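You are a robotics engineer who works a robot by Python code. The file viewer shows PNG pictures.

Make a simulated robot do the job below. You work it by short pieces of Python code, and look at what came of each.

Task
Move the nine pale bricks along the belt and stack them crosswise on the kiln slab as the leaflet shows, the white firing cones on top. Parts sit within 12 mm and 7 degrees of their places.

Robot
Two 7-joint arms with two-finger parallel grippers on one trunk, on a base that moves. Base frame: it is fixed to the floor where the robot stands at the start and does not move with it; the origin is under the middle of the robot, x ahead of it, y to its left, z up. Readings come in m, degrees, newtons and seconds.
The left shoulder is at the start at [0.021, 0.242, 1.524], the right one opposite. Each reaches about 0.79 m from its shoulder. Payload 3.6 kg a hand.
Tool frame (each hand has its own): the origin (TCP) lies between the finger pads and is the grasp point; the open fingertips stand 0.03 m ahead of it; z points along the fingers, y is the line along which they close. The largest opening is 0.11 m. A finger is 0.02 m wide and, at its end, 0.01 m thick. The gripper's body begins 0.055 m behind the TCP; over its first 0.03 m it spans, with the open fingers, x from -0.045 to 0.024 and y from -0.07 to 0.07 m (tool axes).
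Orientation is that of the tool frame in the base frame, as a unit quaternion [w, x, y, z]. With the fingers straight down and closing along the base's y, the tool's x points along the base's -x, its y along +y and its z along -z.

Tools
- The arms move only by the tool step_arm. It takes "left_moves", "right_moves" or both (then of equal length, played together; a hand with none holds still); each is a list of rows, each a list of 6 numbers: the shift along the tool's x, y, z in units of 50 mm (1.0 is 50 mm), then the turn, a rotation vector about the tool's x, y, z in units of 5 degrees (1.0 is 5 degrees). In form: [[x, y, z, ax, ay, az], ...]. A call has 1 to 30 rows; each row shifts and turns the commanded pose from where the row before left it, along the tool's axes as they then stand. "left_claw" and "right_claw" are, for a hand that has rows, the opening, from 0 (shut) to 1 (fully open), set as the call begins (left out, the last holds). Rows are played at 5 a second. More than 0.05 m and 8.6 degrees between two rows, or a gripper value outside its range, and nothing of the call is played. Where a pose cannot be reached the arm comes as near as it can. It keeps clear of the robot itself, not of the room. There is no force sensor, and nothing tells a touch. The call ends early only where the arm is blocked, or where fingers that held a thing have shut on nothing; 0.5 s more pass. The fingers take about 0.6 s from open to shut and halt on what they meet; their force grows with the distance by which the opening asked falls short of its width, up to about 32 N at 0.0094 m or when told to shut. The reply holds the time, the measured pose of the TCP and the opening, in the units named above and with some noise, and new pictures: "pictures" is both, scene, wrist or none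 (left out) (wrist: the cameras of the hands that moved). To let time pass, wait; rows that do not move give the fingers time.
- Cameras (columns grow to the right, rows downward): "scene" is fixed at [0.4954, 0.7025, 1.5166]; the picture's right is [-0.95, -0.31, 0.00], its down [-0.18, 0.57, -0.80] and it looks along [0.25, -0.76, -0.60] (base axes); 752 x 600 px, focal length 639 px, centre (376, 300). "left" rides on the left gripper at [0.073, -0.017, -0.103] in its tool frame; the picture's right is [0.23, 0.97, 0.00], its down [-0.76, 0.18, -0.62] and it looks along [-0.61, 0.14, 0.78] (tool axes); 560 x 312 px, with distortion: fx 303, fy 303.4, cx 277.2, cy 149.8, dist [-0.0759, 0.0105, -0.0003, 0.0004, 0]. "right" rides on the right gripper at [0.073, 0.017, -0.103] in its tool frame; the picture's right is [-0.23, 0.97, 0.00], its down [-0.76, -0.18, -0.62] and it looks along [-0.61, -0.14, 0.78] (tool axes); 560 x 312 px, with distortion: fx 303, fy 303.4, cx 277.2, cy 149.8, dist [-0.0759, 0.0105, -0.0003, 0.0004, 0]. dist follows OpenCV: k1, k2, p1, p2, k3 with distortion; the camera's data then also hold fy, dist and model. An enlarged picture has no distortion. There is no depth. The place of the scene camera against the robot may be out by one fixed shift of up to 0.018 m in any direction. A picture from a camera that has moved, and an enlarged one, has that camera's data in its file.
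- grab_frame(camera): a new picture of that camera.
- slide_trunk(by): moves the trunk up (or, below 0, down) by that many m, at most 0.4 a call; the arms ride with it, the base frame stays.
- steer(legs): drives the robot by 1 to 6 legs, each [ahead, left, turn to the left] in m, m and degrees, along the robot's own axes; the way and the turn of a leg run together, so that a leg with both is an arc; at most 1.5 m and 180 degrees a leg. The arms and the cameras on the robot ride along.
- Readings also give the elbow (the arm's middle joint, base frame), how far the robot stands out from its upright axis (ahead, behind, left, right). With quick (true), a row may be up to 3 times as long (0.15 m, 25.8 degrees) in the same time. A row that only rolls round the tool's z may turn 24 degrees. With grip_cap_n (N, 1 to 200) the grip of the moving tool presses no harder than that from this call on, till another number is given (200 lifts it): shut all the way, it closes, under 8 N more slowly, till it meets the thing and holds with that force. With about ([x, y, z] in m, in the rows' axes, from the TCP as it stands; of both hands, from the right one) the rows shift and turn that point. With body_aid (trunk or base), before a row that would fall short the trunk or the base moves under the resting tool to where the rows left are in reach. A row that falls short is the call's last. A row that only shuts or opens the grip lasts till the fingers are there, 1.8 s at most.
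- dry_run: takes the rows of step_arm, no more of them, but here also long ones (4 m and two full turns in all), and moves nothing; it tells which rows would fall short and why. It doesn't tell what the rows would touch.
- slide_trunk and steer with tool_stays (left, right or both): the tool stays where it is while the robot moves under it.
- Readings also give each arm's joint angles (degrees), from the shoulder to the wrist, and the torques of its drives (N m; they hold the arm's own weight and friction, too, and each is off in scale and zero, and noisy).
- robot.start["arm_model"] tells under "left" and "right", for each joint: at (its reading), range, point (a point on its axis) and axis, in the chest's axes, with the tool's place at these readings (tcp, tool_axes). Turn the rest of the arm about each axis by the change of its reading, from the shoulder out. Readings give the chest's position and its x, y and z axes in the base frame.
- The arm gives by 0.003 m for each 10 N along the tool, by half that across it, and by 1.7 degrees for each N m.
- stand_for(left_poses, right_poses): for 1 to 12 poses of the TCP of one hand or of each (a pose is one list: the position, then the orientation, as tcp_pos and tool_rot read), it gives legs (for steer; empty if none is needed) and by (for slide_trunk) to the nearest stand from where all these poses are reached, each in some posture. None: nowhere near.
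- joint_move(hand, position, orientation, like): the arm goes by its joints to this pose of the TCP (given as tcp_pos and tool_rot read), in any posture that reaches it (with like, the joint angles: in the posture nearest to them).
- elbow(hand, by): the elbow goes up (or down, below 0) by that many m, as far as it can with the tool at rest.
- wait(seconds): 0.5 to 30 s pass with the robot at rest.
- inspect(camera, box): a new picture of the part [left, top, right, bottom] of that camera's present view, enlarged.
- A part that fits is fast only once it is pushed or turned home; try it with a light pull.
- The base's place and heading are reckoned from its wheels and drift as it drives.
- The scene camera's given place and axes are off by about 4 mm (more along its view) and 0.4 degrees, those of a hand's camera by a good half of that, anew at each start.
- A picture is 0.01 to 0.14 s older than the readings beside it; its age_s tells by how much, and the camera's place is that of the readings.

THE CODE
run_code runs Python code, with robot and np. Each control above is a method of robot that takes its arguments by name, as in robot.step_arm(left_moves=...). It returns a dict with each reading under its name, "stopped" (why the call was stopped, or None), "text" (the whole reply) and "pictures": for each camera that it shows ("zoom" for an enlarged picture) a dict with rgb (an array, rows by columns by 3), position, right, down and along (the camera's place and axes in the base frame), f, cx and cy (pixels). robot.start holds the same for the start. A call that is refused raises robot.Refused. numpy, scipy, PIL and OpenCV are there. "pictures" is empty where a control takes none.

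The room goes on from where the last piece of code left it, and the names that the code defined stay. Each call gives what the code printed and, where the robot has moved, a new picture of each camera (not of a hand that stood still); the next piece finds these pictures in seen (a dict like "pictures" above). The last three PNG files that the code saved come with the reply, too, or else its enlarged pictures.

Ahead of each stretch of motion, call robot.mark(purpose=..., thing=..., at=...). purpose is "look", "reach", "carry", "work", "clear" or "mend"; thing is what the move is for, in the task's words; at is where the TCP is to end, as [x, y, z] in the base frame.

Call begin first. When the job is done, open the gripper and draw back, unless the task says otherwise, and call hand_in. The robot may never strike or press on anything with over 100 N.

Request:
begin()

```text
The code runs in /workdir/runs/start0.
clock: 0.0
left_tcp_pos: [0.3426, 0.0662, 1.0847]
left_tool_rot: [0.0, 0.0, 1.0, 0.0]
left_width: 0.1099
left_joint angles: [9.8, -2.6, -30.5, 97.0, 53.5, -135.6, 82.0]
left_joint torques: [8.14, -4.47, -0.07, 4.95, 0.08, -0.04, 0.08]
left_elbow: [0.0963, 0.2109, 1.219]
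right_tcp_pos: [0.3687, -0.2966, 1.1173]
right_tool_rot: [0.001, -0.001, 1.0, -0.001]
right_width: 0.11
right_joint angles: [30.4, 51.7, -52.3, 104.6, 86.5, -102.6, 74.3]
right_joint torques: [9.01, 6.67, 5.44, 3.42, 0.01, 0.0, 0.05]
right_elbow: [0.1448, -0.4751, 1.3509]
trunk travel left (down, up): [-0.637, 0.126]
robot x, y, heading: [-0.0012, -0.004, 0.1]
stands out: [0.423, 0.27, 0.301, 0.55]
chest position: [0.0027, -0.0011, 1.5242]
chest axes: [[1.0, 0.0, -0.0041], [0.0, 1.0, 0.0001], [0.0041, -0.0001, 1.0]]
at 0 s; pictures: scene, right, left
```

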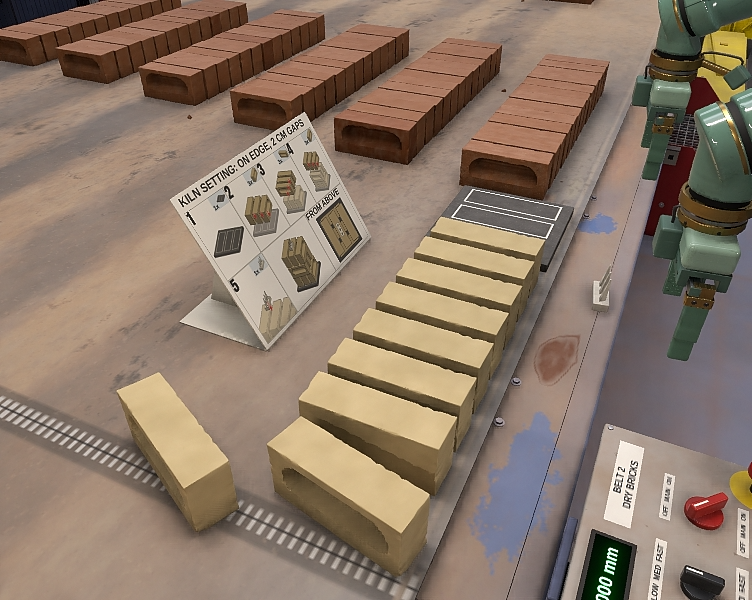

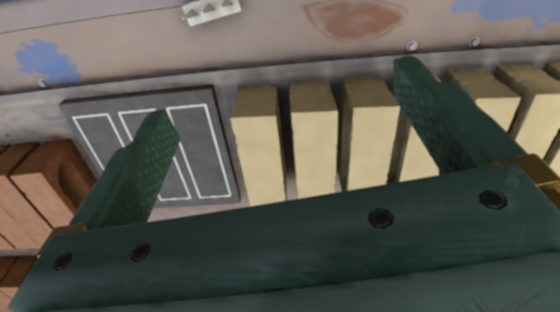

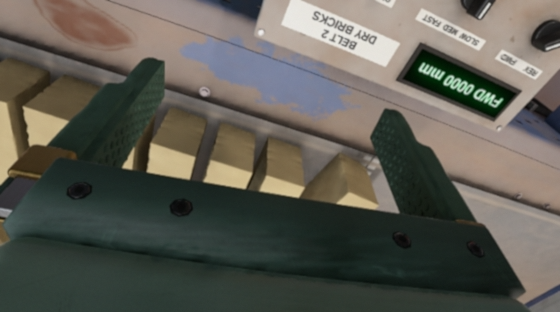

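```python
import json
from PIL import Image
print(robot.start.keys())
print(robot.start['text'] if 'text' in robot.start else '')
r=robot.inspect(camera='scene', box=[165,105,380,355])
z=r['pictures']['zoom']; print(z['rgb'].shape, {k:v for k,v in z.items() if k!='rgb'})
print(r['text'])
print(robot.start['arm_model'])
for k,p in robot.start['pictures'].items():
    print(k,{a:b for a,b in p.items() if a!='rgb'})
```

```text
dict_keys(['stopped', 'text', 'clock', 'left_tcp_pos', 'left_tool_rot', 'left_width', 'left_joint angles', 'left_joint torques', 'left_elbow', 'right_tcp_pos', 'right_tool_rot', 'right_width', 'right_joint angles', 'right_joint torques', 'right_elbow', 'trunk travel left (down, up)', 'robot x, y, heading', 'stands out', 'chest position', 'chest axes', 'pictures', 'arm_model'])
clock: 0.0
left_tcp_pos: [0.3426, 0.0662, 1.0847]
left_tool_rot: [0.0, 0.0, 1.0, 0.0]
left_width: 0.1099
left_joint angles: [9.8, -2.6, -30.5, 97.0, 53.5, -135.6, 82.0]
left_joint torques: [8.14, -4.47, -0.07, 4.95, 0.08, -0.04, 0.08]
left_elbow: [0.0963, 0.2109, 1.219]
right_tcp_pos: [0.3687, -0.2966, 1.1173]
right_tool_rot: [0.001, -0.001, 1.0, -0.001]
right_width: 0.11
right_joint angles: [30.4, 51.7, -52.3, 104.6, 86.5, -102.6, 74.3]
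right_joint torques: [9.01, 6.67, 5.44, 3.42, 0.01, 0.0, 0.05]
right_elbow: [0.1448, -0.4751, 1.3509]
trunk travel left (down, up): [-0.637, 0.126]
robot x, y, heading: [-0.0012, -0.004, 0.1]
stands out: [0.423, 0.27, 0.301, 0.55]
chest position: [0.0027, -0.0011, 1.5242]
chest axes: [[1.0, 0.0, -0.0041], [0.0, 1.0, 0.0001], [0.0041, -0.0001, 1.0]]
(600, 752, 3) {'position': array([0.4954, 0.7025, 1.5166]), 'right': array([-0.9518, -0.3066,  0.    ]), 'down': array([-0.1841,  0.5715, -0.7997]), 'along': array([ 0.2452, -0.7611, -0.6005]), 'f': 1534.5, 'cx': 624.4, 'cy': 468.0, 'age_s': 0.024}
2.40 times; it has an f, cx and cy of its own
{'left': {'at': [9.78, -2.62, -30.46, 97.04, 53.5, -135.59, 82.02], 'range': [[-66.0, 170.0], [-23.0, 147.0], [-147.0, 147.0], [2.0, 144.0], [-164.0, 164.0], [-164.0, 164.0], [-172.0, 172.0]], 'point': [[0.0196, 0.1739, 0.0002], [0.0196, 0.2419, 0.0002], [0.0355, 0.2376, -0.0919], [0.0972, 0.2128, -0.302], [0.1806, 0.1639, -0.3032], [0.3408, 0.0666, -0.2466], [0.3411, 0.0666, -0.3016]], 'axis': [[0.0, -1.0, 0.0001], [0.9854, 0.0, 0.1701], [-0.1699, 0.0459, 0.9844], [-0.5062, -0.8611, -0.0472], [-0.8183, 0.4969, -0.289], [-0.8596, -0.1201, 0.4967], [-0.0041, 0.0003, 1.0]], 'slides': [False, False, False, False, False, False, False], 'tcp': [0.3416, 0.0665, -0.4366], 'tool_axes': [[-1.0, 0.0, -0.0041], [0.0, 1.0, -0.0003], [0.0041, -0.0003, -1.0]]}, 'right': {'at': [30.36, 51.72, -52.3, 104.62, 86.48, -102.55, 74.32], 'range': [[-66.0, 170.0], [-23.0, 147.0], [-147.0, 147.0], [2.0, 144.0], [-164.0, 164.0], [-164.0, 164.0], [-172.0, 172.0]], 'point': [[0.0196, -0.1735, 0.0003], [0.0196, -0.2415, 0.0003], [0.0489, -0.315, -0.0497], [0.1419, -0.4721, -0.173], [0.2247, -0.4287, -0.1976], [0.3687, -0.297, -0.2141], [0.369, -0.2971, -0.2691]], 'axis':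 [[0.0, -1.0, 0.0001], [-0.8627, -0.0001, -0.5057], [0.3133, -0.785, -0.5344], [0.4398, -0.3788, 0.8143], [0.7353, 0.6725, -0.0843], [0.8369, -0.2333, -0.4952], [0.0055, -0.0017, -1.0]], 'slides': [False, False, False, False, False, False, False], 'tcp': [0.3697, -0.2973, -0.4041], 'tool_axes': [[-1.0, -0.0019, -0.0055], [-0.0018, 1.0, -0.0017], [0.0055, -0.0017, -1.0]]}}
scene {'position': array([0.4954, 0.7025, 1.5166]), 'right': array([-0.9518, -0.3066,  0.    ]), 'down': array([-0.1841,  0.5715, -0.7997]), 'along': array([ 0.2452, -0.7611, -0.6005]), 'f': 639.4, 'cx': 376.0, 'cy': 300.0, 'age_s': 0.024}
right {'position': array([ 0.2977, -0.2824,  1.2206]), 'right': array([ 2.263e-01,  9.741e-01, -5.000e-04]), 'down': array([ 0.7614, -0.1766,  0.6238]), 'along': array([ 0.6075, -0.1416, -0.7816]), 'f': 303.0, 'cx': 277.2, 'cy': 149.8, 'fy': 303.4, 'dist': array([-0.0759,  0.0105, -0.0003,  0.0004,  0.    ]), 'model': 'radial', 'age_s': 0.023}
left {'position': array([0.2676, 0.0493, 1.1885]), 'right': array([-2.272e-01,  9.738e-01,  1.000e-04]), 'down': array([0.7624, 0.1778, 0.6222]), 'along': array([ 0.6059,  0.1415, -0.7828]), 'f': 303.0, 'cx': 277.2, 'cy': 149.8, 'fy': 303.4, 'dist': array([-0.0759,  0.0105, -0.0003,  0.0004,  0.    ]), 'model': 'radial', 'age_s': 0.04}
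at 0 s; pictures: 002_zoom.png
```

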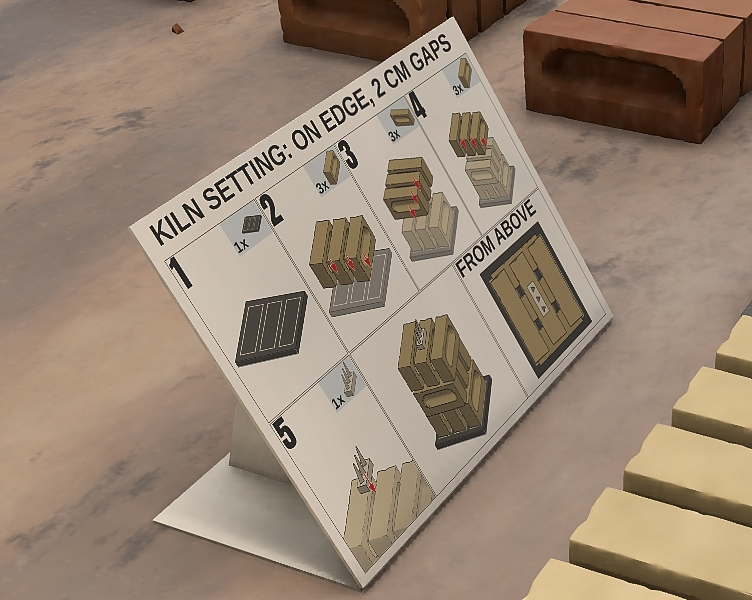

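```python
import cv2
def zoom(cam, box):
    r=robot.inspect(camera=cam, box=list(box))
    return r['pictures']['zoom']
def save(name,img): Image.fromarray(np.ascontiguousarray(img)).save(name)
S0=robot.start['pictures']['scene']
# hi-res mosaic of the scene
def mosaic(box, k=6):
    l,t,r_,b=box
    W=int((r_-l)*k);H=int((b-t)*k)
    out=np.zeros((H,W,3),np.uint8)
    w=752/k;h=600/k
    xs=np.arange(l,r_,w-6); ys=np.arange(t,b,h-6)
    for x in xs:
        for y in ys:
            x0=min(x,752-w);y0=min(y,600-h)
            z=zoom('scene',[int(x0),int(y0),int(x0)+int(w),int(y0)+int(h)])
            s=z['f']/639.4
            # map: out pixel (u,v) continuous -> scene u = l+u/k ; zoom u = (su-376)*s+cx
            A=np.array([[s/k,0,(l+0.5/k-376)*s+z['cx']-0.5],[0,s/k,(t+0.5/k-300)*s+z['cy']-0.5]])
            im=cv2.warpAffine(z['rgb'],A,(W,H),flags=cv2.INTER_LINEAR|cv2.WARP_INVERSE_MAP)
            m=cv2.warpAffine(np.ones(z['rgb'].shape[:2],np.uint8)*255,A,(W,H),flags=cv2.INTER_LINEAR|cv2.WARP_INVERSE_MAP)==255
            out[m]=im[m]
    return out
M=mosaic([160,100,384,360])
src=np.float32([[131,226],[452,17],[613,317],[362,589]])
src=((src-[624.4,468.0])/2.4+[376,300]-[160,100])*6
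dst=np.float32([[0,0],[1500,0],[1500,1060],[0,1060]])
Hh=cv2.getPerspectiveTransform(np.float32(src),dst)
save('leaf.png',cv2.warpPerspective(M,Hh,(1500,1060),flags=cv2.INTER_CUBIC))
```

```text
at 0 s; pictures: leaf.png
```

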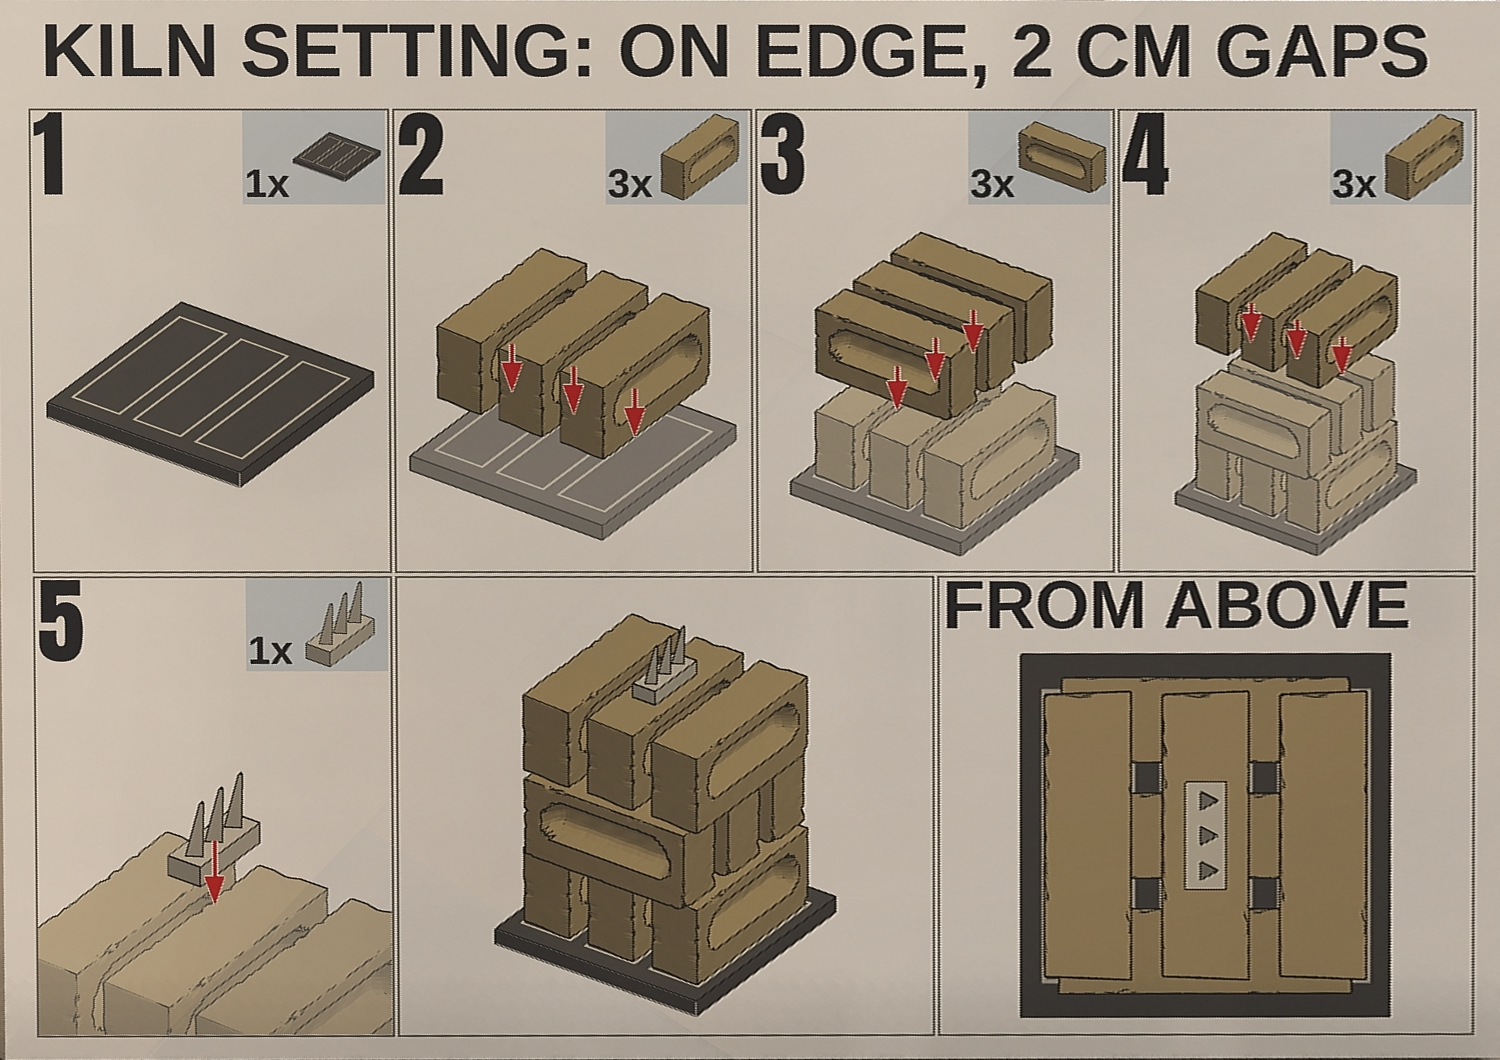

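```python
L=cv2.warpPerspective(M,Hh,(1500,1060),flags=cv2.INTER_CUBIC)
MA=mosaic([400,170,640,330]); save('a.png',MA)
MB=mosaic([100,310,500,600],k=4); save('b.png',MB)
MC=mosaic([310,200,560,430],k=5); save('c.png',MC)
```

```text
at 0 s; pictures: a.png, b.png, c.png
```

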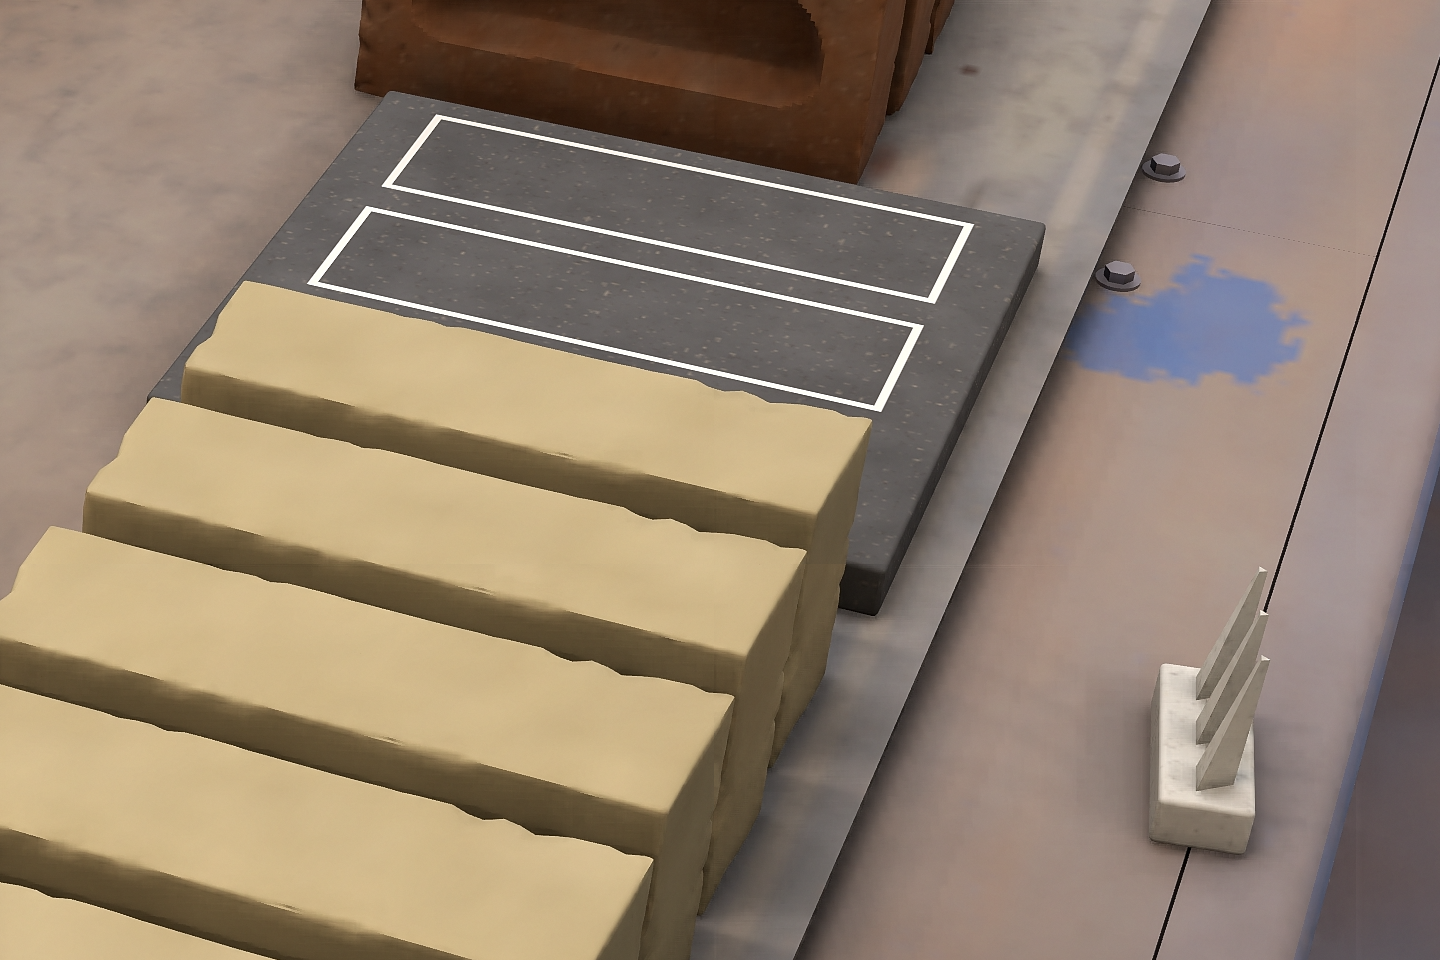

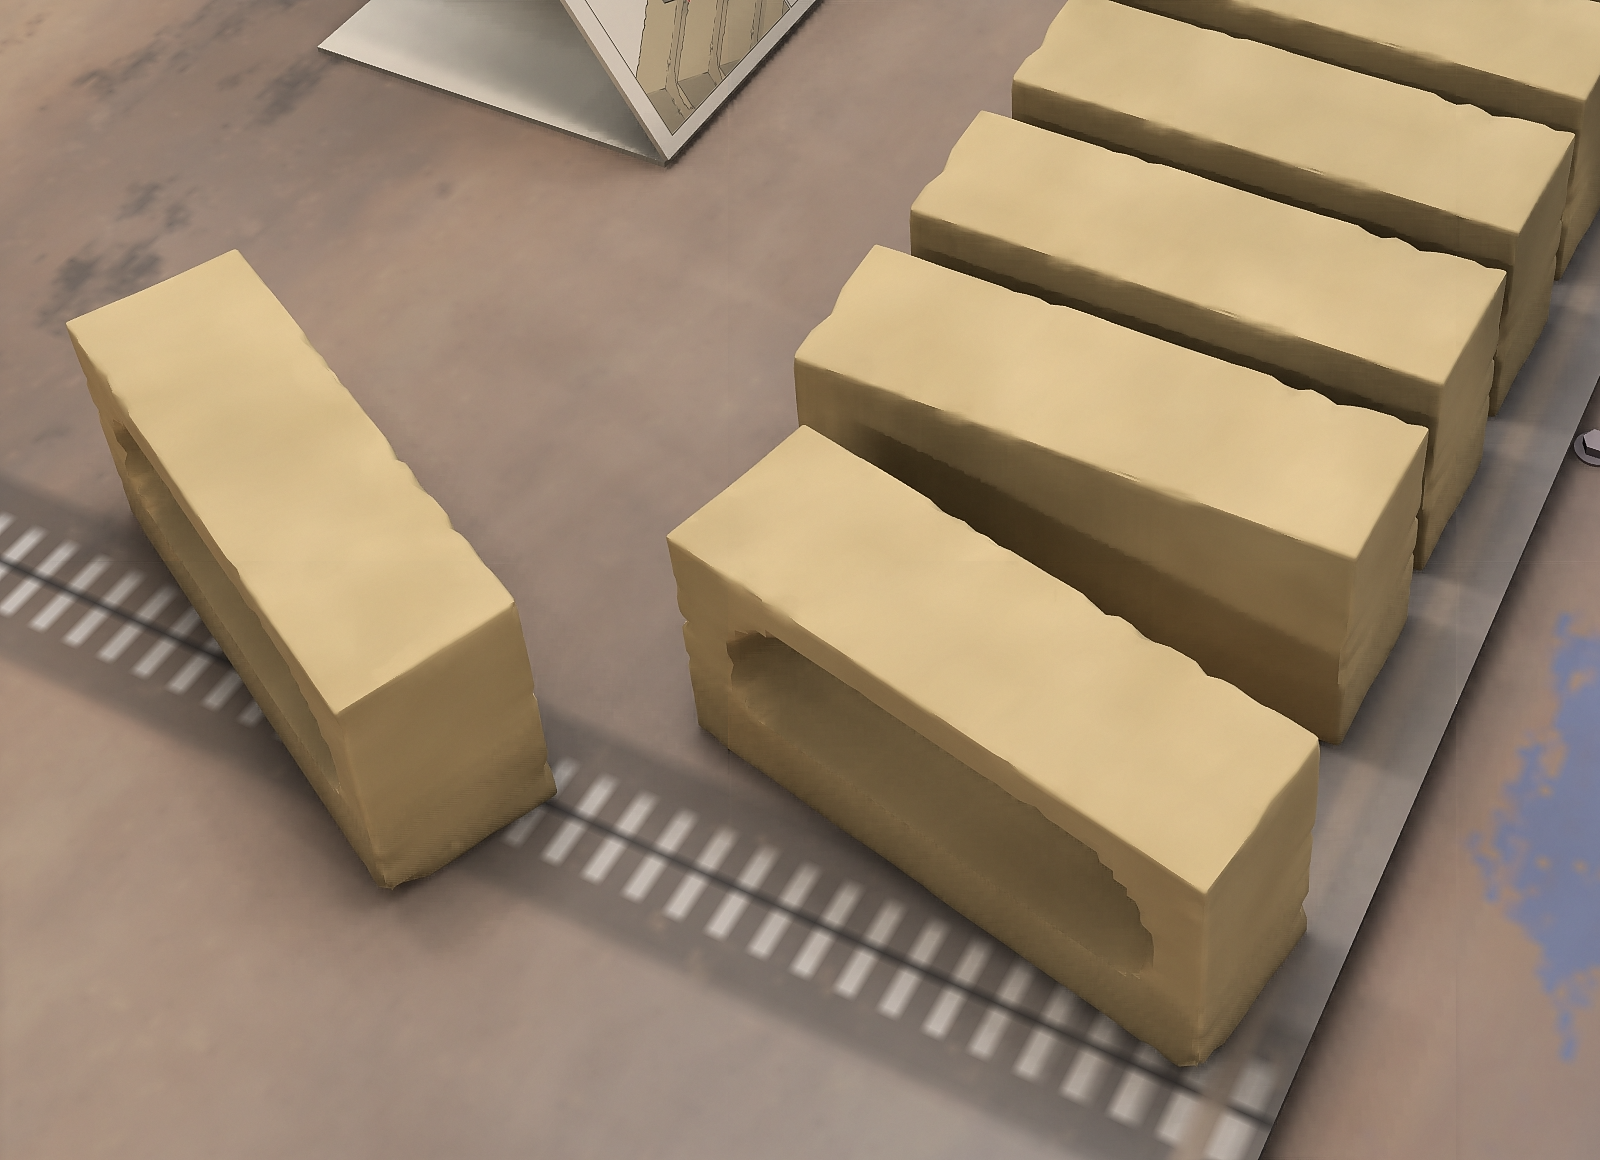

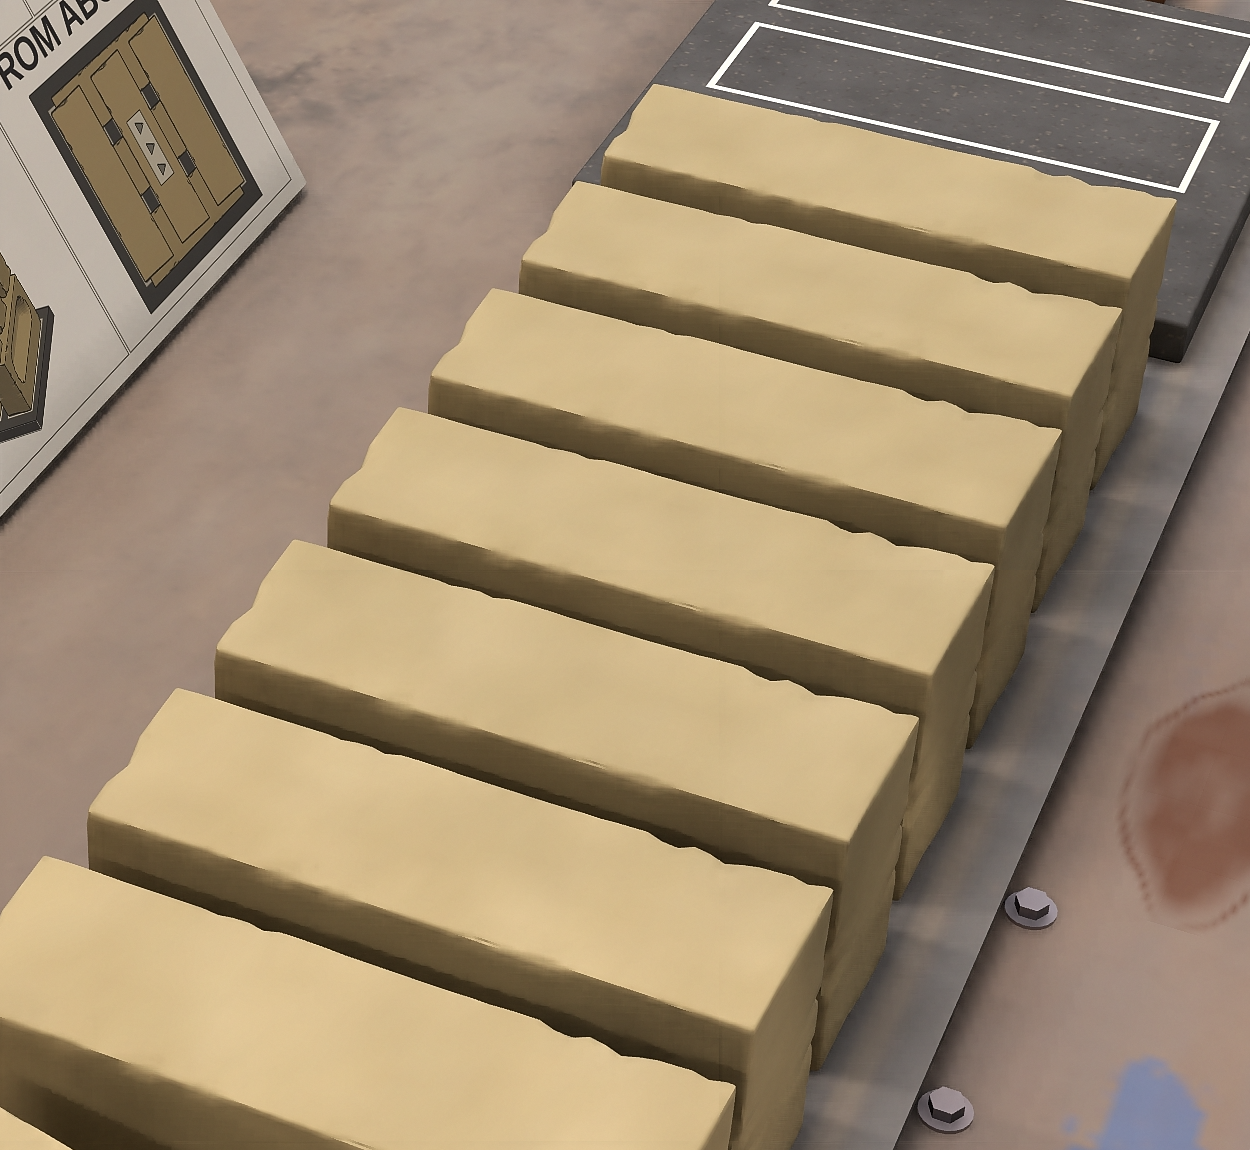

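```python
ZR1=zoom('right',[40,60,320,216]); ZR2=zoom('right',[150,0,290,78]); ZR3=zoom('right',[280,20,560,176])
for z in (ZR1,ZR2,ZR3): print(z['rgb'].shape,{k:v for k,v in z.items() if k!='rgb'})
save('a.png',cv2.resize(ZR1['rgb'],None,fx=2,fy=2,interpolation=cv2.INTER_CUBIC));save('b.png',cv2.resize(ZR2['rgb'],None,fx=2,fy=2,interpolation=cv2.INTER_CUBIC));save('c.png',cv2.resize(ZR3['rgb'],None,fx=2,fy=2,interpolation=cv2.INTER_CUBIC))
```

```text
(312, 560, 3) {'position': array([ 0.2977, -0.2824,  1.2206]), 'right': array([ 2.263e-01,  9.741e-01, -5.000e-04]), 'down': array([ 0.7614, -0.1766,  0.6238]), 'along': array([ 0.6075, -0.1416, -0.7816]), 'f': 574.8, 'cx': 476.8, 'cy': 179.4, 'age_s': 0.023}
(312, 560, 3) {'position': array([ 0.2977, -0.2824,  1.2206]), 'right': array([ 2.263e-01,  9.741e-01, -5.000e-04]), 'down': array([ 0.7614, -0.1766,  0.6238]), 'along': array([ 0.6075, -0.1416, -0.7816]), 'f': 1145.1, 'cx': 503.8, 'cy': 583.8, 'age_s': 0.023}
(312, 560, 3) {'position': array([ 0.2977, -0.2824,  1.2206]), 'right': array([ 2.263e-01,  9.741e-01, -5.000e-04]), 'down': array([ 0.7614, -0.1766,  0.6238]), 'along': array([ 0.6075, -0.1416, -0.7816]), 'f': 559.5, 'cx': -5.3, 'cy': 259.4, 'age_s': 0.023}
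at 0 s; pictures: a.png, b.png, c.png
```

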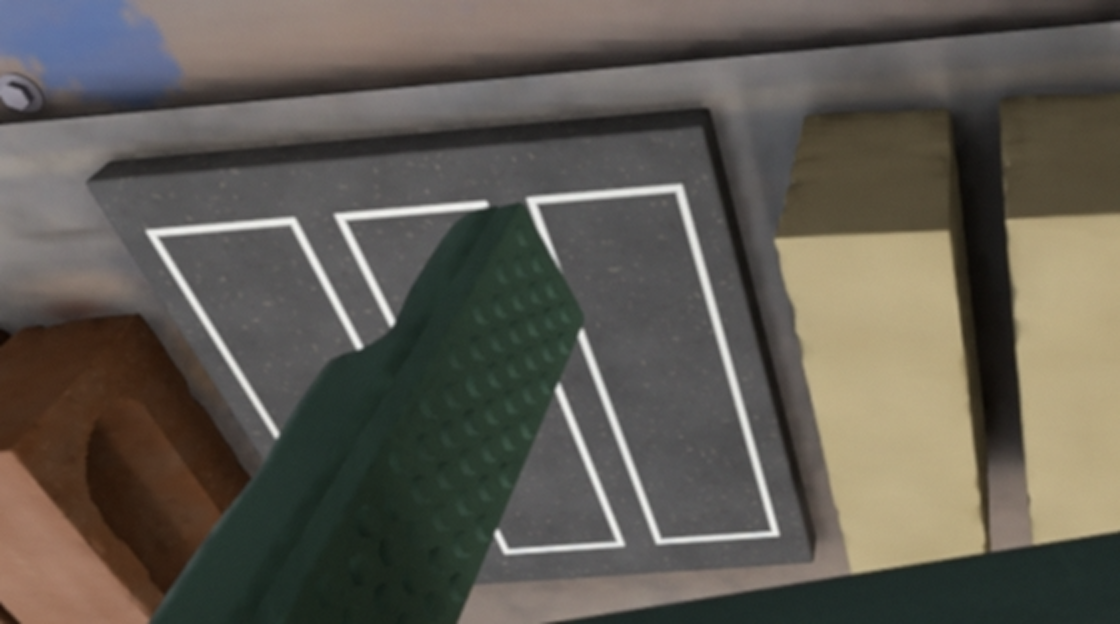

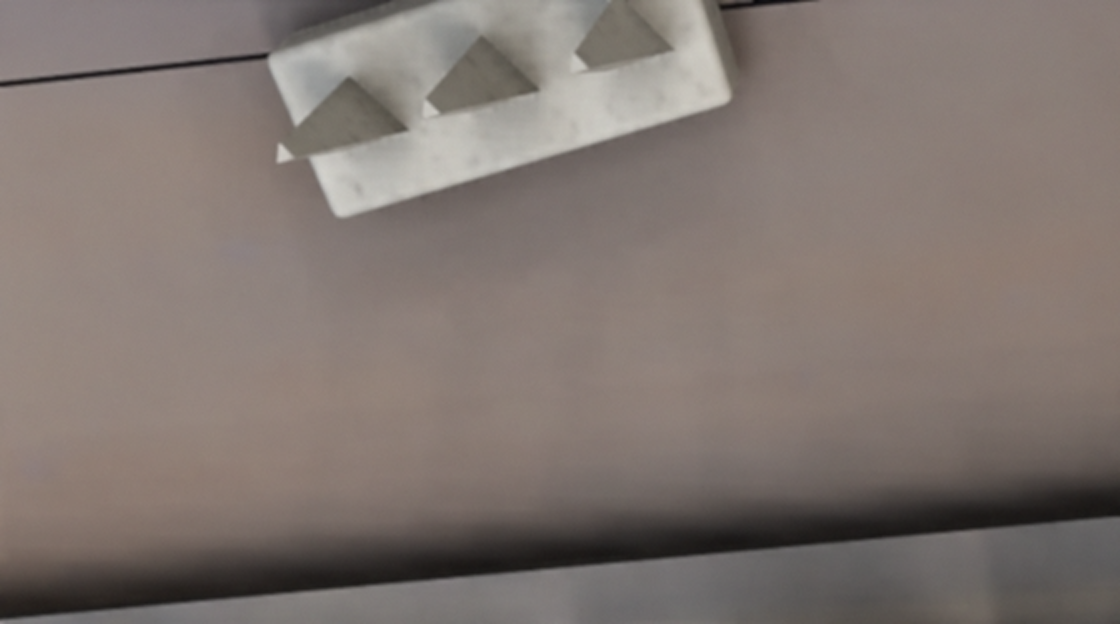

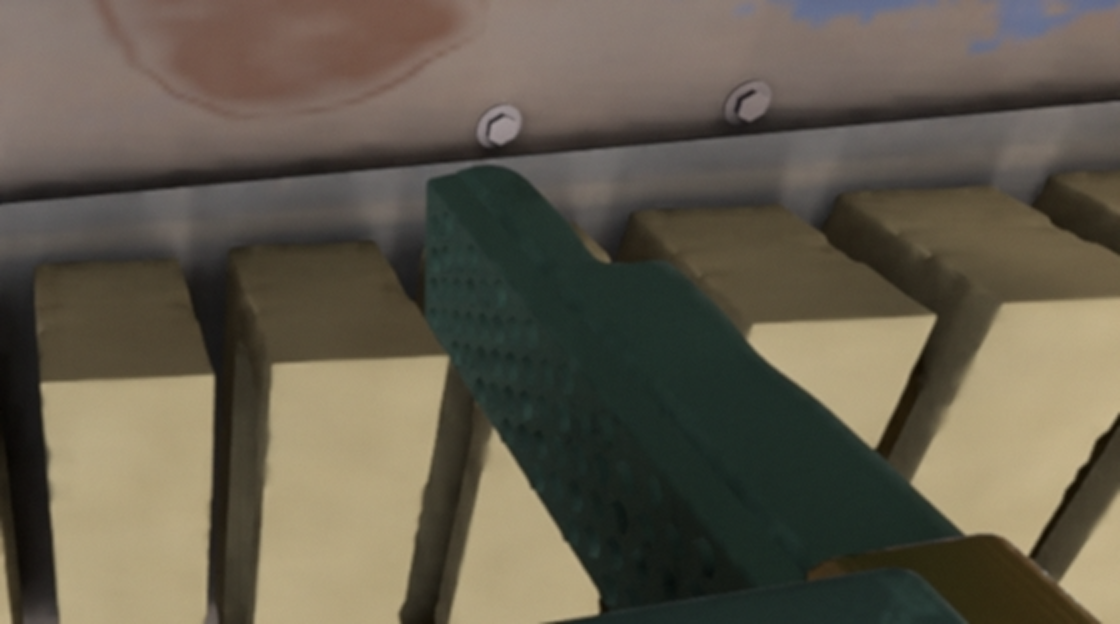

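```python
np.set_printoptions(precision=4,suppress=True,linewidth=160)
def ray(c,u,v):
    if 'dist' in c and c.get('dist') is not None:
        K=np.array([[c['f'],0,c['cx']],[0,c.get('fy',c['f']),c['cy']],[0,0,1]])
        x,y=cv2.undistortPoints(np.array([[[u,v]]],float),K,np.array(c['dist']))[0,0]
    else:
        x=(u-c['cx'])/c['f'];y=(v-c['cy'])/c['f']
    d=np.array(c['along'])+x*np.array(c['right'])+y*np.array(c['down'])
    return np.array(c['position']),d/np.linalg.norm(d)
def tri(rs):
    A=np.zeros((3,3));b=np.zeros(3)
    for o,d in rs:
        P=np.eye(3)-np.outer(d,d);A+=P;b+=P@o
    p=np.linalg.solve(A,b)
    return p,[ (np.eye(3)-np.outer(d,d))@(p-o) for o,d in rs]
def onz(r,z):
    o,d=r; return o+d*(z-o[2])/d[2]
def proj(c,P):
    P=np.atleast_2d(P)-np.array(c['position'])
    x=P@np.array(c['right']);y=P@np.array(c['down']);z=P@np.array(c['along'])
    x=x/z;y=y/z
    if 'dist' in c and c.get('dist') is not None:
        k1,k2,p1,p2,k3=c['dist'];r2=x*x+y*y;f=1+k1*r2+k2*r2*r2+k3*r2**3
        x,y=x*f+2*p1*x*y+p2*(r2+2*x*x),y*f+p1*(r2+2*y*y)+2*p2*x*y
    return np.stack([c['cx']+c['f']*x,c['cy']+c.get('fy',c['f'])*y],1)
sA=lambda u,v:(400+u/6,170+v/6); sB=lambda u,v:(100+u/4,310+v/4); sC=lambda u,v:(310+u/5,200+v/5)
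cor=[('r1 n-',sA(974,224),ZR1,(145,231)),('r1 n+',sA(935,304),ZR1,(296,217)),('r2 n-',sA(924,325),ZR1,(333,214)),('r2 n+',sA(882,412),ZR1,(488,202)),('r2 f-',sA(367,206),ZR1,(503,555)),('r2 f+',sA(307,285),ZR1,(625,546)),
('slab n-',sA(1045,224),ZR1,(88,181)),('slab n+',sA(884,570),ZR1,(706,124)),('slab n+ bot',sA(877,615),ZR1,(709,109)),
('b1 n-',sA(871,420),ZR1,(775,238)),('b1 n+',sA(815,514),ZR1,(950,230)),
('bolt',sC(1032,901),ZR3,(502,128)),('bolt',sC(947,1104),ZR3,(752,105)),('bolt',sA(1119,268),ZR1,(15,93)),
('tip',sA(1262,570),ZR2,(283,154)),('tip',sA(1264,613),ZR2,(429,108)),('tip',sA(1265,658),ZR2,(578,63)),
('cb f-',sA(1161,663),ZR2,(339,219)),('cb f+',sA(1158,800),ZR2,(731,101)),
('b2 n-',sA(806,549),ZR3,(41,382)),('b2 n+',sA(745,655),ZR3,(214,374)),('b3 n-',sA(734,695),ZR3,(271,364)),('b5 n+',sC(848,841),ZR3,(937,314)),('b6 n-',sC(832,888),ZR3,(1002,303))]
for n,s,z,(u,v) in cor:
    p,e=tri([ray(S0,*s),ray(z,u/2,v/2)]);print(n,p,e[0]*2)
ZL1=zoom('left',[130,60,410,216]); ZL2=zoom('left',[0,20,240,154])
save('a.png',cv2.resize(ZL1['rgb'],None,fx=2,fy=2,interpolation=cv2.INTER_CUBIC));save('b.png',cv2.resize(ZL2['rgb'],None,fx=2,fy=2,interpolation=cv2.INTER_CUBIC))
MD=mosaic([540,400,752,600],k=5); save('c.png',MD)
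```

```text
r1 n- [ 0.4851 -0.6947  0.7889] [-0.0041  0.0019 -0.0035]
r1 n+ [ 0.4936 -0.6247  0.7898] [-0.0046  0.002  -0.0036]
r2 n- [ 0.4961 -0.6083  0.7893] [-0.0046  0.0019 -0.0035]
r2 n+ [ 0.5048 -0.538   0.7909] [-0.0042  0.0017 -0.003 ]
r2 f- [ 0.7152 -0.6384  0.7884] [-0.0017  0.0011 -0.0026]
r2 f+ [ 0.7238 -0.5691  0.7886] [-0.0021  0.0013 -0.0029]
slab n- [ 0.4582 -0.7025  0.7889] [-0.0053  0.0022 -0.0041]
slab n+ [ 0.4924 -0.4333  0.7909] [-0.0066  0.0024 -0.0037]
slab n+ bot [ 0.493  -0.4354  0.7721] [-0.0043  0.0016 -0.0024]
b1 n- [ 0.5059 -0.3981  0.8686] [-0.0052  0.0021 -0.0037]
b1 n+ [ 0.5165 -0.3352  0.8695] [-0.0053  0.0021 -0.0036]
bolt [ 0.5067 -0.1137  0.7589] [-0.0058  0.0017 -0.002 ]
bolt [ 0.5198 -0.0145  0.7585] [-0.0051  0.0015 -0.0016]
bolt [ 0.4251 -0.7341  0.7577] [-0.0069  0.0026 -0.0044]
tip [ 0.3758 -0.4235  0.8223] [-0.0061  0.0017 -0.0017]
tip [ 0.3746 -0.3972  0.8229] [-0.0062  0.0017 -0.0016]
tip [ 0.3736 -0.3712  0.823 ] [-0.0062  0.0017 -0.0015]
cb f- [ 0.3983 -0.4357  0.7724] [-0.0059  0.0017 -0.0019]
cb f+ [ 0.3954 -0.3575  0.7718] [-0.0062  0.0017 -0.0016]
b2 n- [ 0.5166 -0.3144  0.8695] [-0.0058  0.0022 -0.0037]
b2 n+ [ 0.5271 -0.252   0.8697] [-0.0055  0.0021 -0.0033]
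b3 n- [ 0.5276 -0.2314  0.8694] [-0.0053  0.002  -0.0031]
b5 n+ [ 0.5597 -0.0022  0.8699] [-0.0057  0.0019 -0.0027]
b6 n- [0.5604 0.0187 0.8697] [-0.0059  0.0019 -0.0027]
at 0 s; pictures: a.png, b.png, c.png
```

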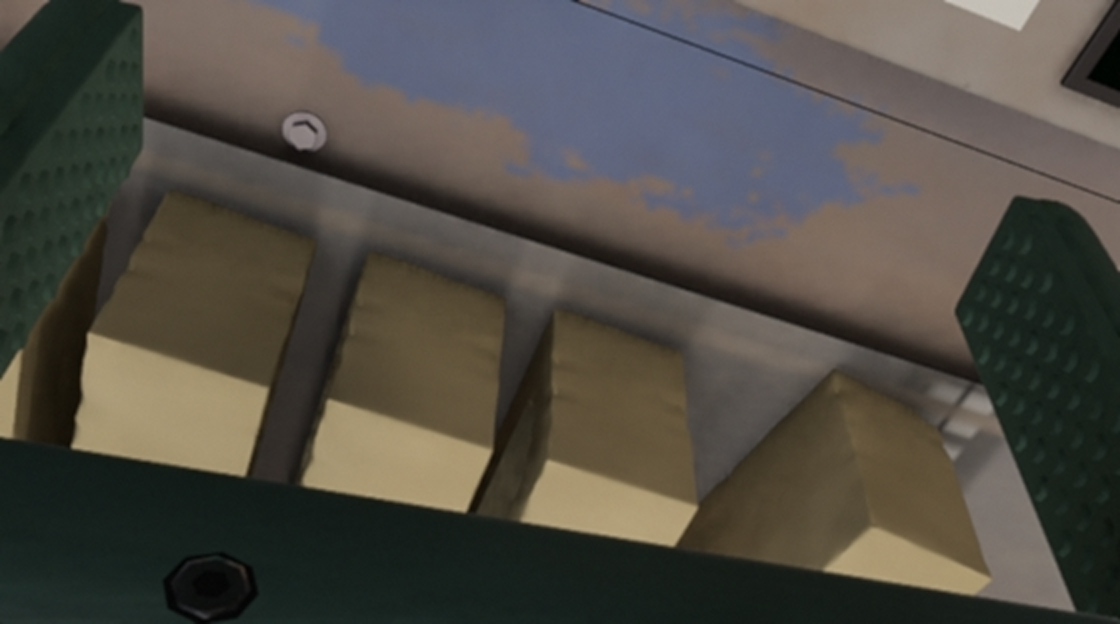

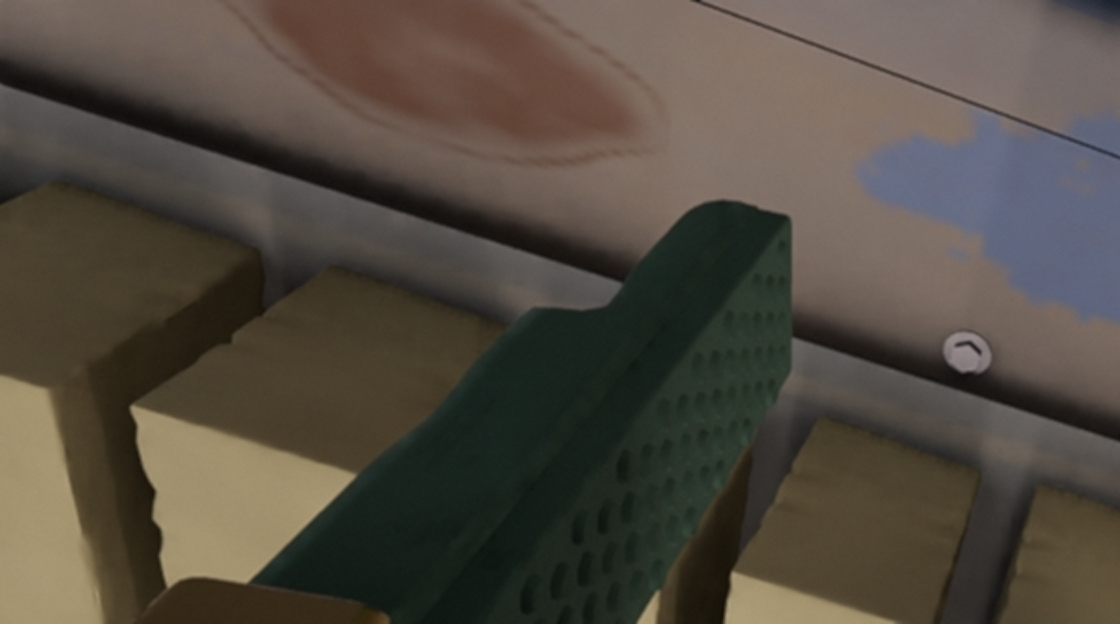

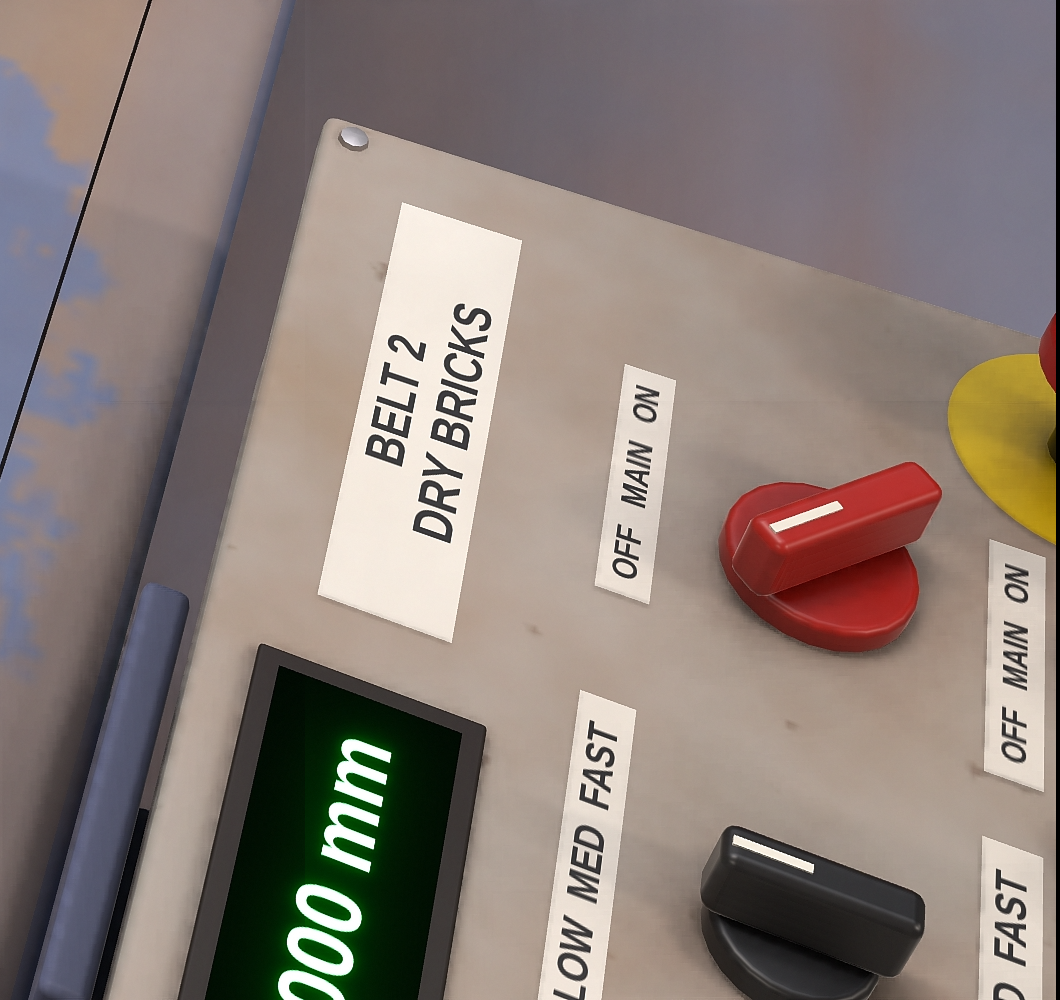

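```python
from scipy.optimize import least_squares
from scipy.spatial.transform import Rotation as Rot
sc={1:(sC,[(653,85),(604,156),(1175,199),(1129,279)]),2:(sC,[(577,182),(522,260),(1121,308),(1070,397)]),3:(sC,[(493,289),(431,377),(1061,430),(1005,529)]),
4:(sC,[(398,408),(330,505),(994,565),(930,676)]),5:(sC,[(294,540),(217,648),(918,716),(848,841)]),6:(sC,[(177,688),(89,811),(832,888),(753,1031)]),
7:(sB,[(876,245),(796,356),(1428,428),(1356,558)]),8:(sB,[(804,425),(668,538),(1319,738),(1206,895)]),9:(sB,[(236,250),(67,323),(514,601),(338,715)])}
sg=[(1,-1),(1,1),(-1,-1),(-1,1)]
obs=[] # (camname, cam, key, uv)
for i,(f,pts) in sc.items():
    for s,p in zip(sg,pts): obs.append(('s',S0,('b',i,s[0],s[1],0),f(*p)))
for k,p in [((8,-1,1),(1192,1070)),((8,-1,-1),(1306,930)),((8,1,1),(700,726)),((9,-1,1),(388,891)),((9,-1,-1),(556,794))]: obs.append(('s',S0,('b',*k,1),sB(*p)))
h=lambda p:(p[0]/2,p[1]/2)
for k,z,p in [((1,-1,-1),ZR1,(775,238)),((1,-1,1),ZR1,(950,230)),((2,-1,-1),ZR3,(41,382)),((2,-1,1),ZR3,(214,374)),((3,-1,-1),ZR3,(271,364)),((5,-1,1),ZR3,(937,314)),((6,-1,-1),ZR3,(1002,303))]: obs.append(('r',z,('b',*k,0),h(p)))
for k,z,p in [((5,-1,-1),ZL1,(90,331)),((5,-1,1),ZL1,(270,387)),((6,-1,-1),ZL1,(327,398)),((6,-1,1),ZL1,(492,448)),((7,-1,-1),ZL1,(549,460)),((7,-1,1),ZL1,(696,506)),((8,-1,-1),ZL1,(873,527)),((8,-1,1),ZL1,(991,577)),((3,-1,-1),ZL2,(132,405)),((2,-1,1),ZL2,(50,388))]: obs.append(('l',z,('b',*k,0),h(p)))
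for k,p in [((-1,1,-1),(437,114)),((-1,-1,-1),(974,224)),((-1,-1,1),(935,304)),((-1,1,1),(382,186)),((0,1,-1),(367,206)),((0,-1,-1),(924,325)),((0,-1,1),(882,412)),((0,1,1),(307,285))]: obs.append(('s',S0,('m',*k),sA(*p)))
for k,p in [((-1,-1,-1),(145,231)),((-1,-1,1),(296,217)),((0,-1,-1),(333,214)),((0,1,-1),(503,555)),((0,1,1),(625,546)),((1,-1,-1),(526,199)),((1,-1,1),(683,184)),((1,1,1),(779,536)),((1,1,-1),(655,544))]: obs.append(('r',ZR1,('m',*k),h(p)))
free=[[('s',S0,sC(1032,901)),('r',ZR3,h((502,128)))],[('s',S0,sC(947,1104)),('r',ZR3,h((752,105))),('l',ZL1,h((303,134)))],[('s',S0,sA(1119,268)),('r',ZR1,h((15,93)))],
[('s',S0,sA(1262,570)),('r',ZR2,h((283,154)))],[('s',S0,sA(1264,613)),('r',ZR2,h((429,108)))],[('s',S0,sA(1265,658)),('r',ZR2,h((578,63)))],[('s',S0,sA(1161,663)),('r',ZR2,h((339,219)))],[('s',S0,sA(1158,800)),('r',ZR2,h((731,101)))]]
fp0=[]
for j,o in enumerate(free):
    fp0.append(tri([ray(c,*uv) for _,c,uv in o])[0])
    for n,c,uv in o: obs.append((n,c,('p',j),uv))
def Rz(a): return np.array([[np.cos(a),-np.sin(a),0],[np.sin(a),np.cos(a),0],[0,0,1]])
def adj(c,d):
    R=Rot.from_rotvec(d[3:]).as_matrix(); c=dict(c)
    c['position']=np.array(c['position'])+d[:3]
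    for k in('right','down','along'): c[k]=R@np.array(c[k])
    return c
def unpack(x):
    return dict(cam={'s':x[0:6],'r':x[6:12],'l':x[12:18]},L=x[18],W=x[19],H=x[20],zt=x[21],slab=x[22:26],mk=x[26:29],B=x[29:56].reshape(9,3),P=x[56:].reshape(-1,3))
def pt(U,k):
    if k[0]=='b':
        b=U['B'][k[1]-1]; return np.array([b[0],b[1],U['zt']-k[4]*U['H']])+Rz(b[2])@[k[2]*U['L']/2,k[3]*U['W']/2,0]
    if k[0]=='m':
        s=U['slab'];m=U['mk']; return s[:3]+Rz(s[3])@[k[2]*m[0]/2,k[1]*m[2]+k[3]*m[1]/2,0]
    return U['P'][k[1]]
def res(x):
    U=unpack(x);r=[]
    for n,c,k,uv in obs:
        e=(proj(adj(c,U['cam'][n]),pt(U,k))[0]-uv)/c['f']
        r+=list(e/(0.0006 if n=='s' else 0.0013))
    r+=list(x[0:3]/0.01)+list(x[3:6]/0.005)+list(x[6:9]/0.002)+list(x[9:12]/0.004)+list(x[12:15]/0.002)+list(x[15:18]/0.004)
    return np.array(r)
B0=[[0.617+0.0107*i,-0.381+0.083*i,-0.127] for i in range(7)]+[[0.7,0.24,-0.35],[0.92,0.27,-0.7]]
x0=np.r_[np.zeros(18),0.215,0.064,0.1,0.869,0.61,-0.59,0.789,-0.13,0.22,0.07,0.085,np.ravel(B0),np.ravel(fp0)]
sol=least_squares(res,x0,loss='soft_l1');U=unpack(sol.x)
for k,v in U.items(): print(k,v)
print(np.degrees(U['B'][:,2]),np.degrees(U['slab'][3]),np.sqrt(np.mean(sol.fun**2)))
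save('a.png',mosaic([620,30,752,200],k=6)); save('b.png',mosaic([640,200,752,370],k=6))
```

```text
cam {'s': array([-0.0073,  0.0044, -0.0035,  0.0002, -0.0071, -0.0028]), 'r': array([ 0.001 , -0.    , -0.0021,  0.0001,  0.0018, -0.0018]), 'l': array([-0.0007, -0.0002,  0.0026, -0.0018, -0.0013,  0.0013])}
L 0.2116667587829753
W 0.06259785720553651
H 0.09795348840408585
zt 0.8653984746713516
slab [ 0.606  -0.5864  0.7875 -0.1361]
mk [0.2197 0.069  0.086 ]
B [[ 0.6132 -0.381  -0.1434]
 [ 0.6246 -0.2977 -0.1434]
 [ 0.6347 -0.2141 -0.137 ]
 [ 0.6468 -0.1305 -0.1379]
 [ 0.6581 -0.0472 -0.1415]
 [ 0.6686  0.0361 -0.1392]
 [ 0.6803  0.1197 -0.1392]
 [ 0.685   0.2302 -0.3436]
 [ 0.9363  0.2309 -0.5784]]
P [[ 0.5052 -0.1126  0.754 ]
 [ 0.5185 -0.0133  0.7535]
 [ 0.4215 -0.733   0.7536]
 [ 0.3732 -0.4237  0.8163]
 [ 0.372  -0.3973  0.8168]
 [ 0.3711 -0.3712  0.8169]
 [ 0.3958 -0.4358  0.7664]
 [ 0.393  -0.3573  0.7657]]
[ -8.2153  -8.2179  -7.8484  -7.9012  -8.1093  -7.9753  -7.9742 -19.6857 -33.1414] -7.797668931827632 1.263090523517034
at 0 s; pictures: a.png, b.png
```

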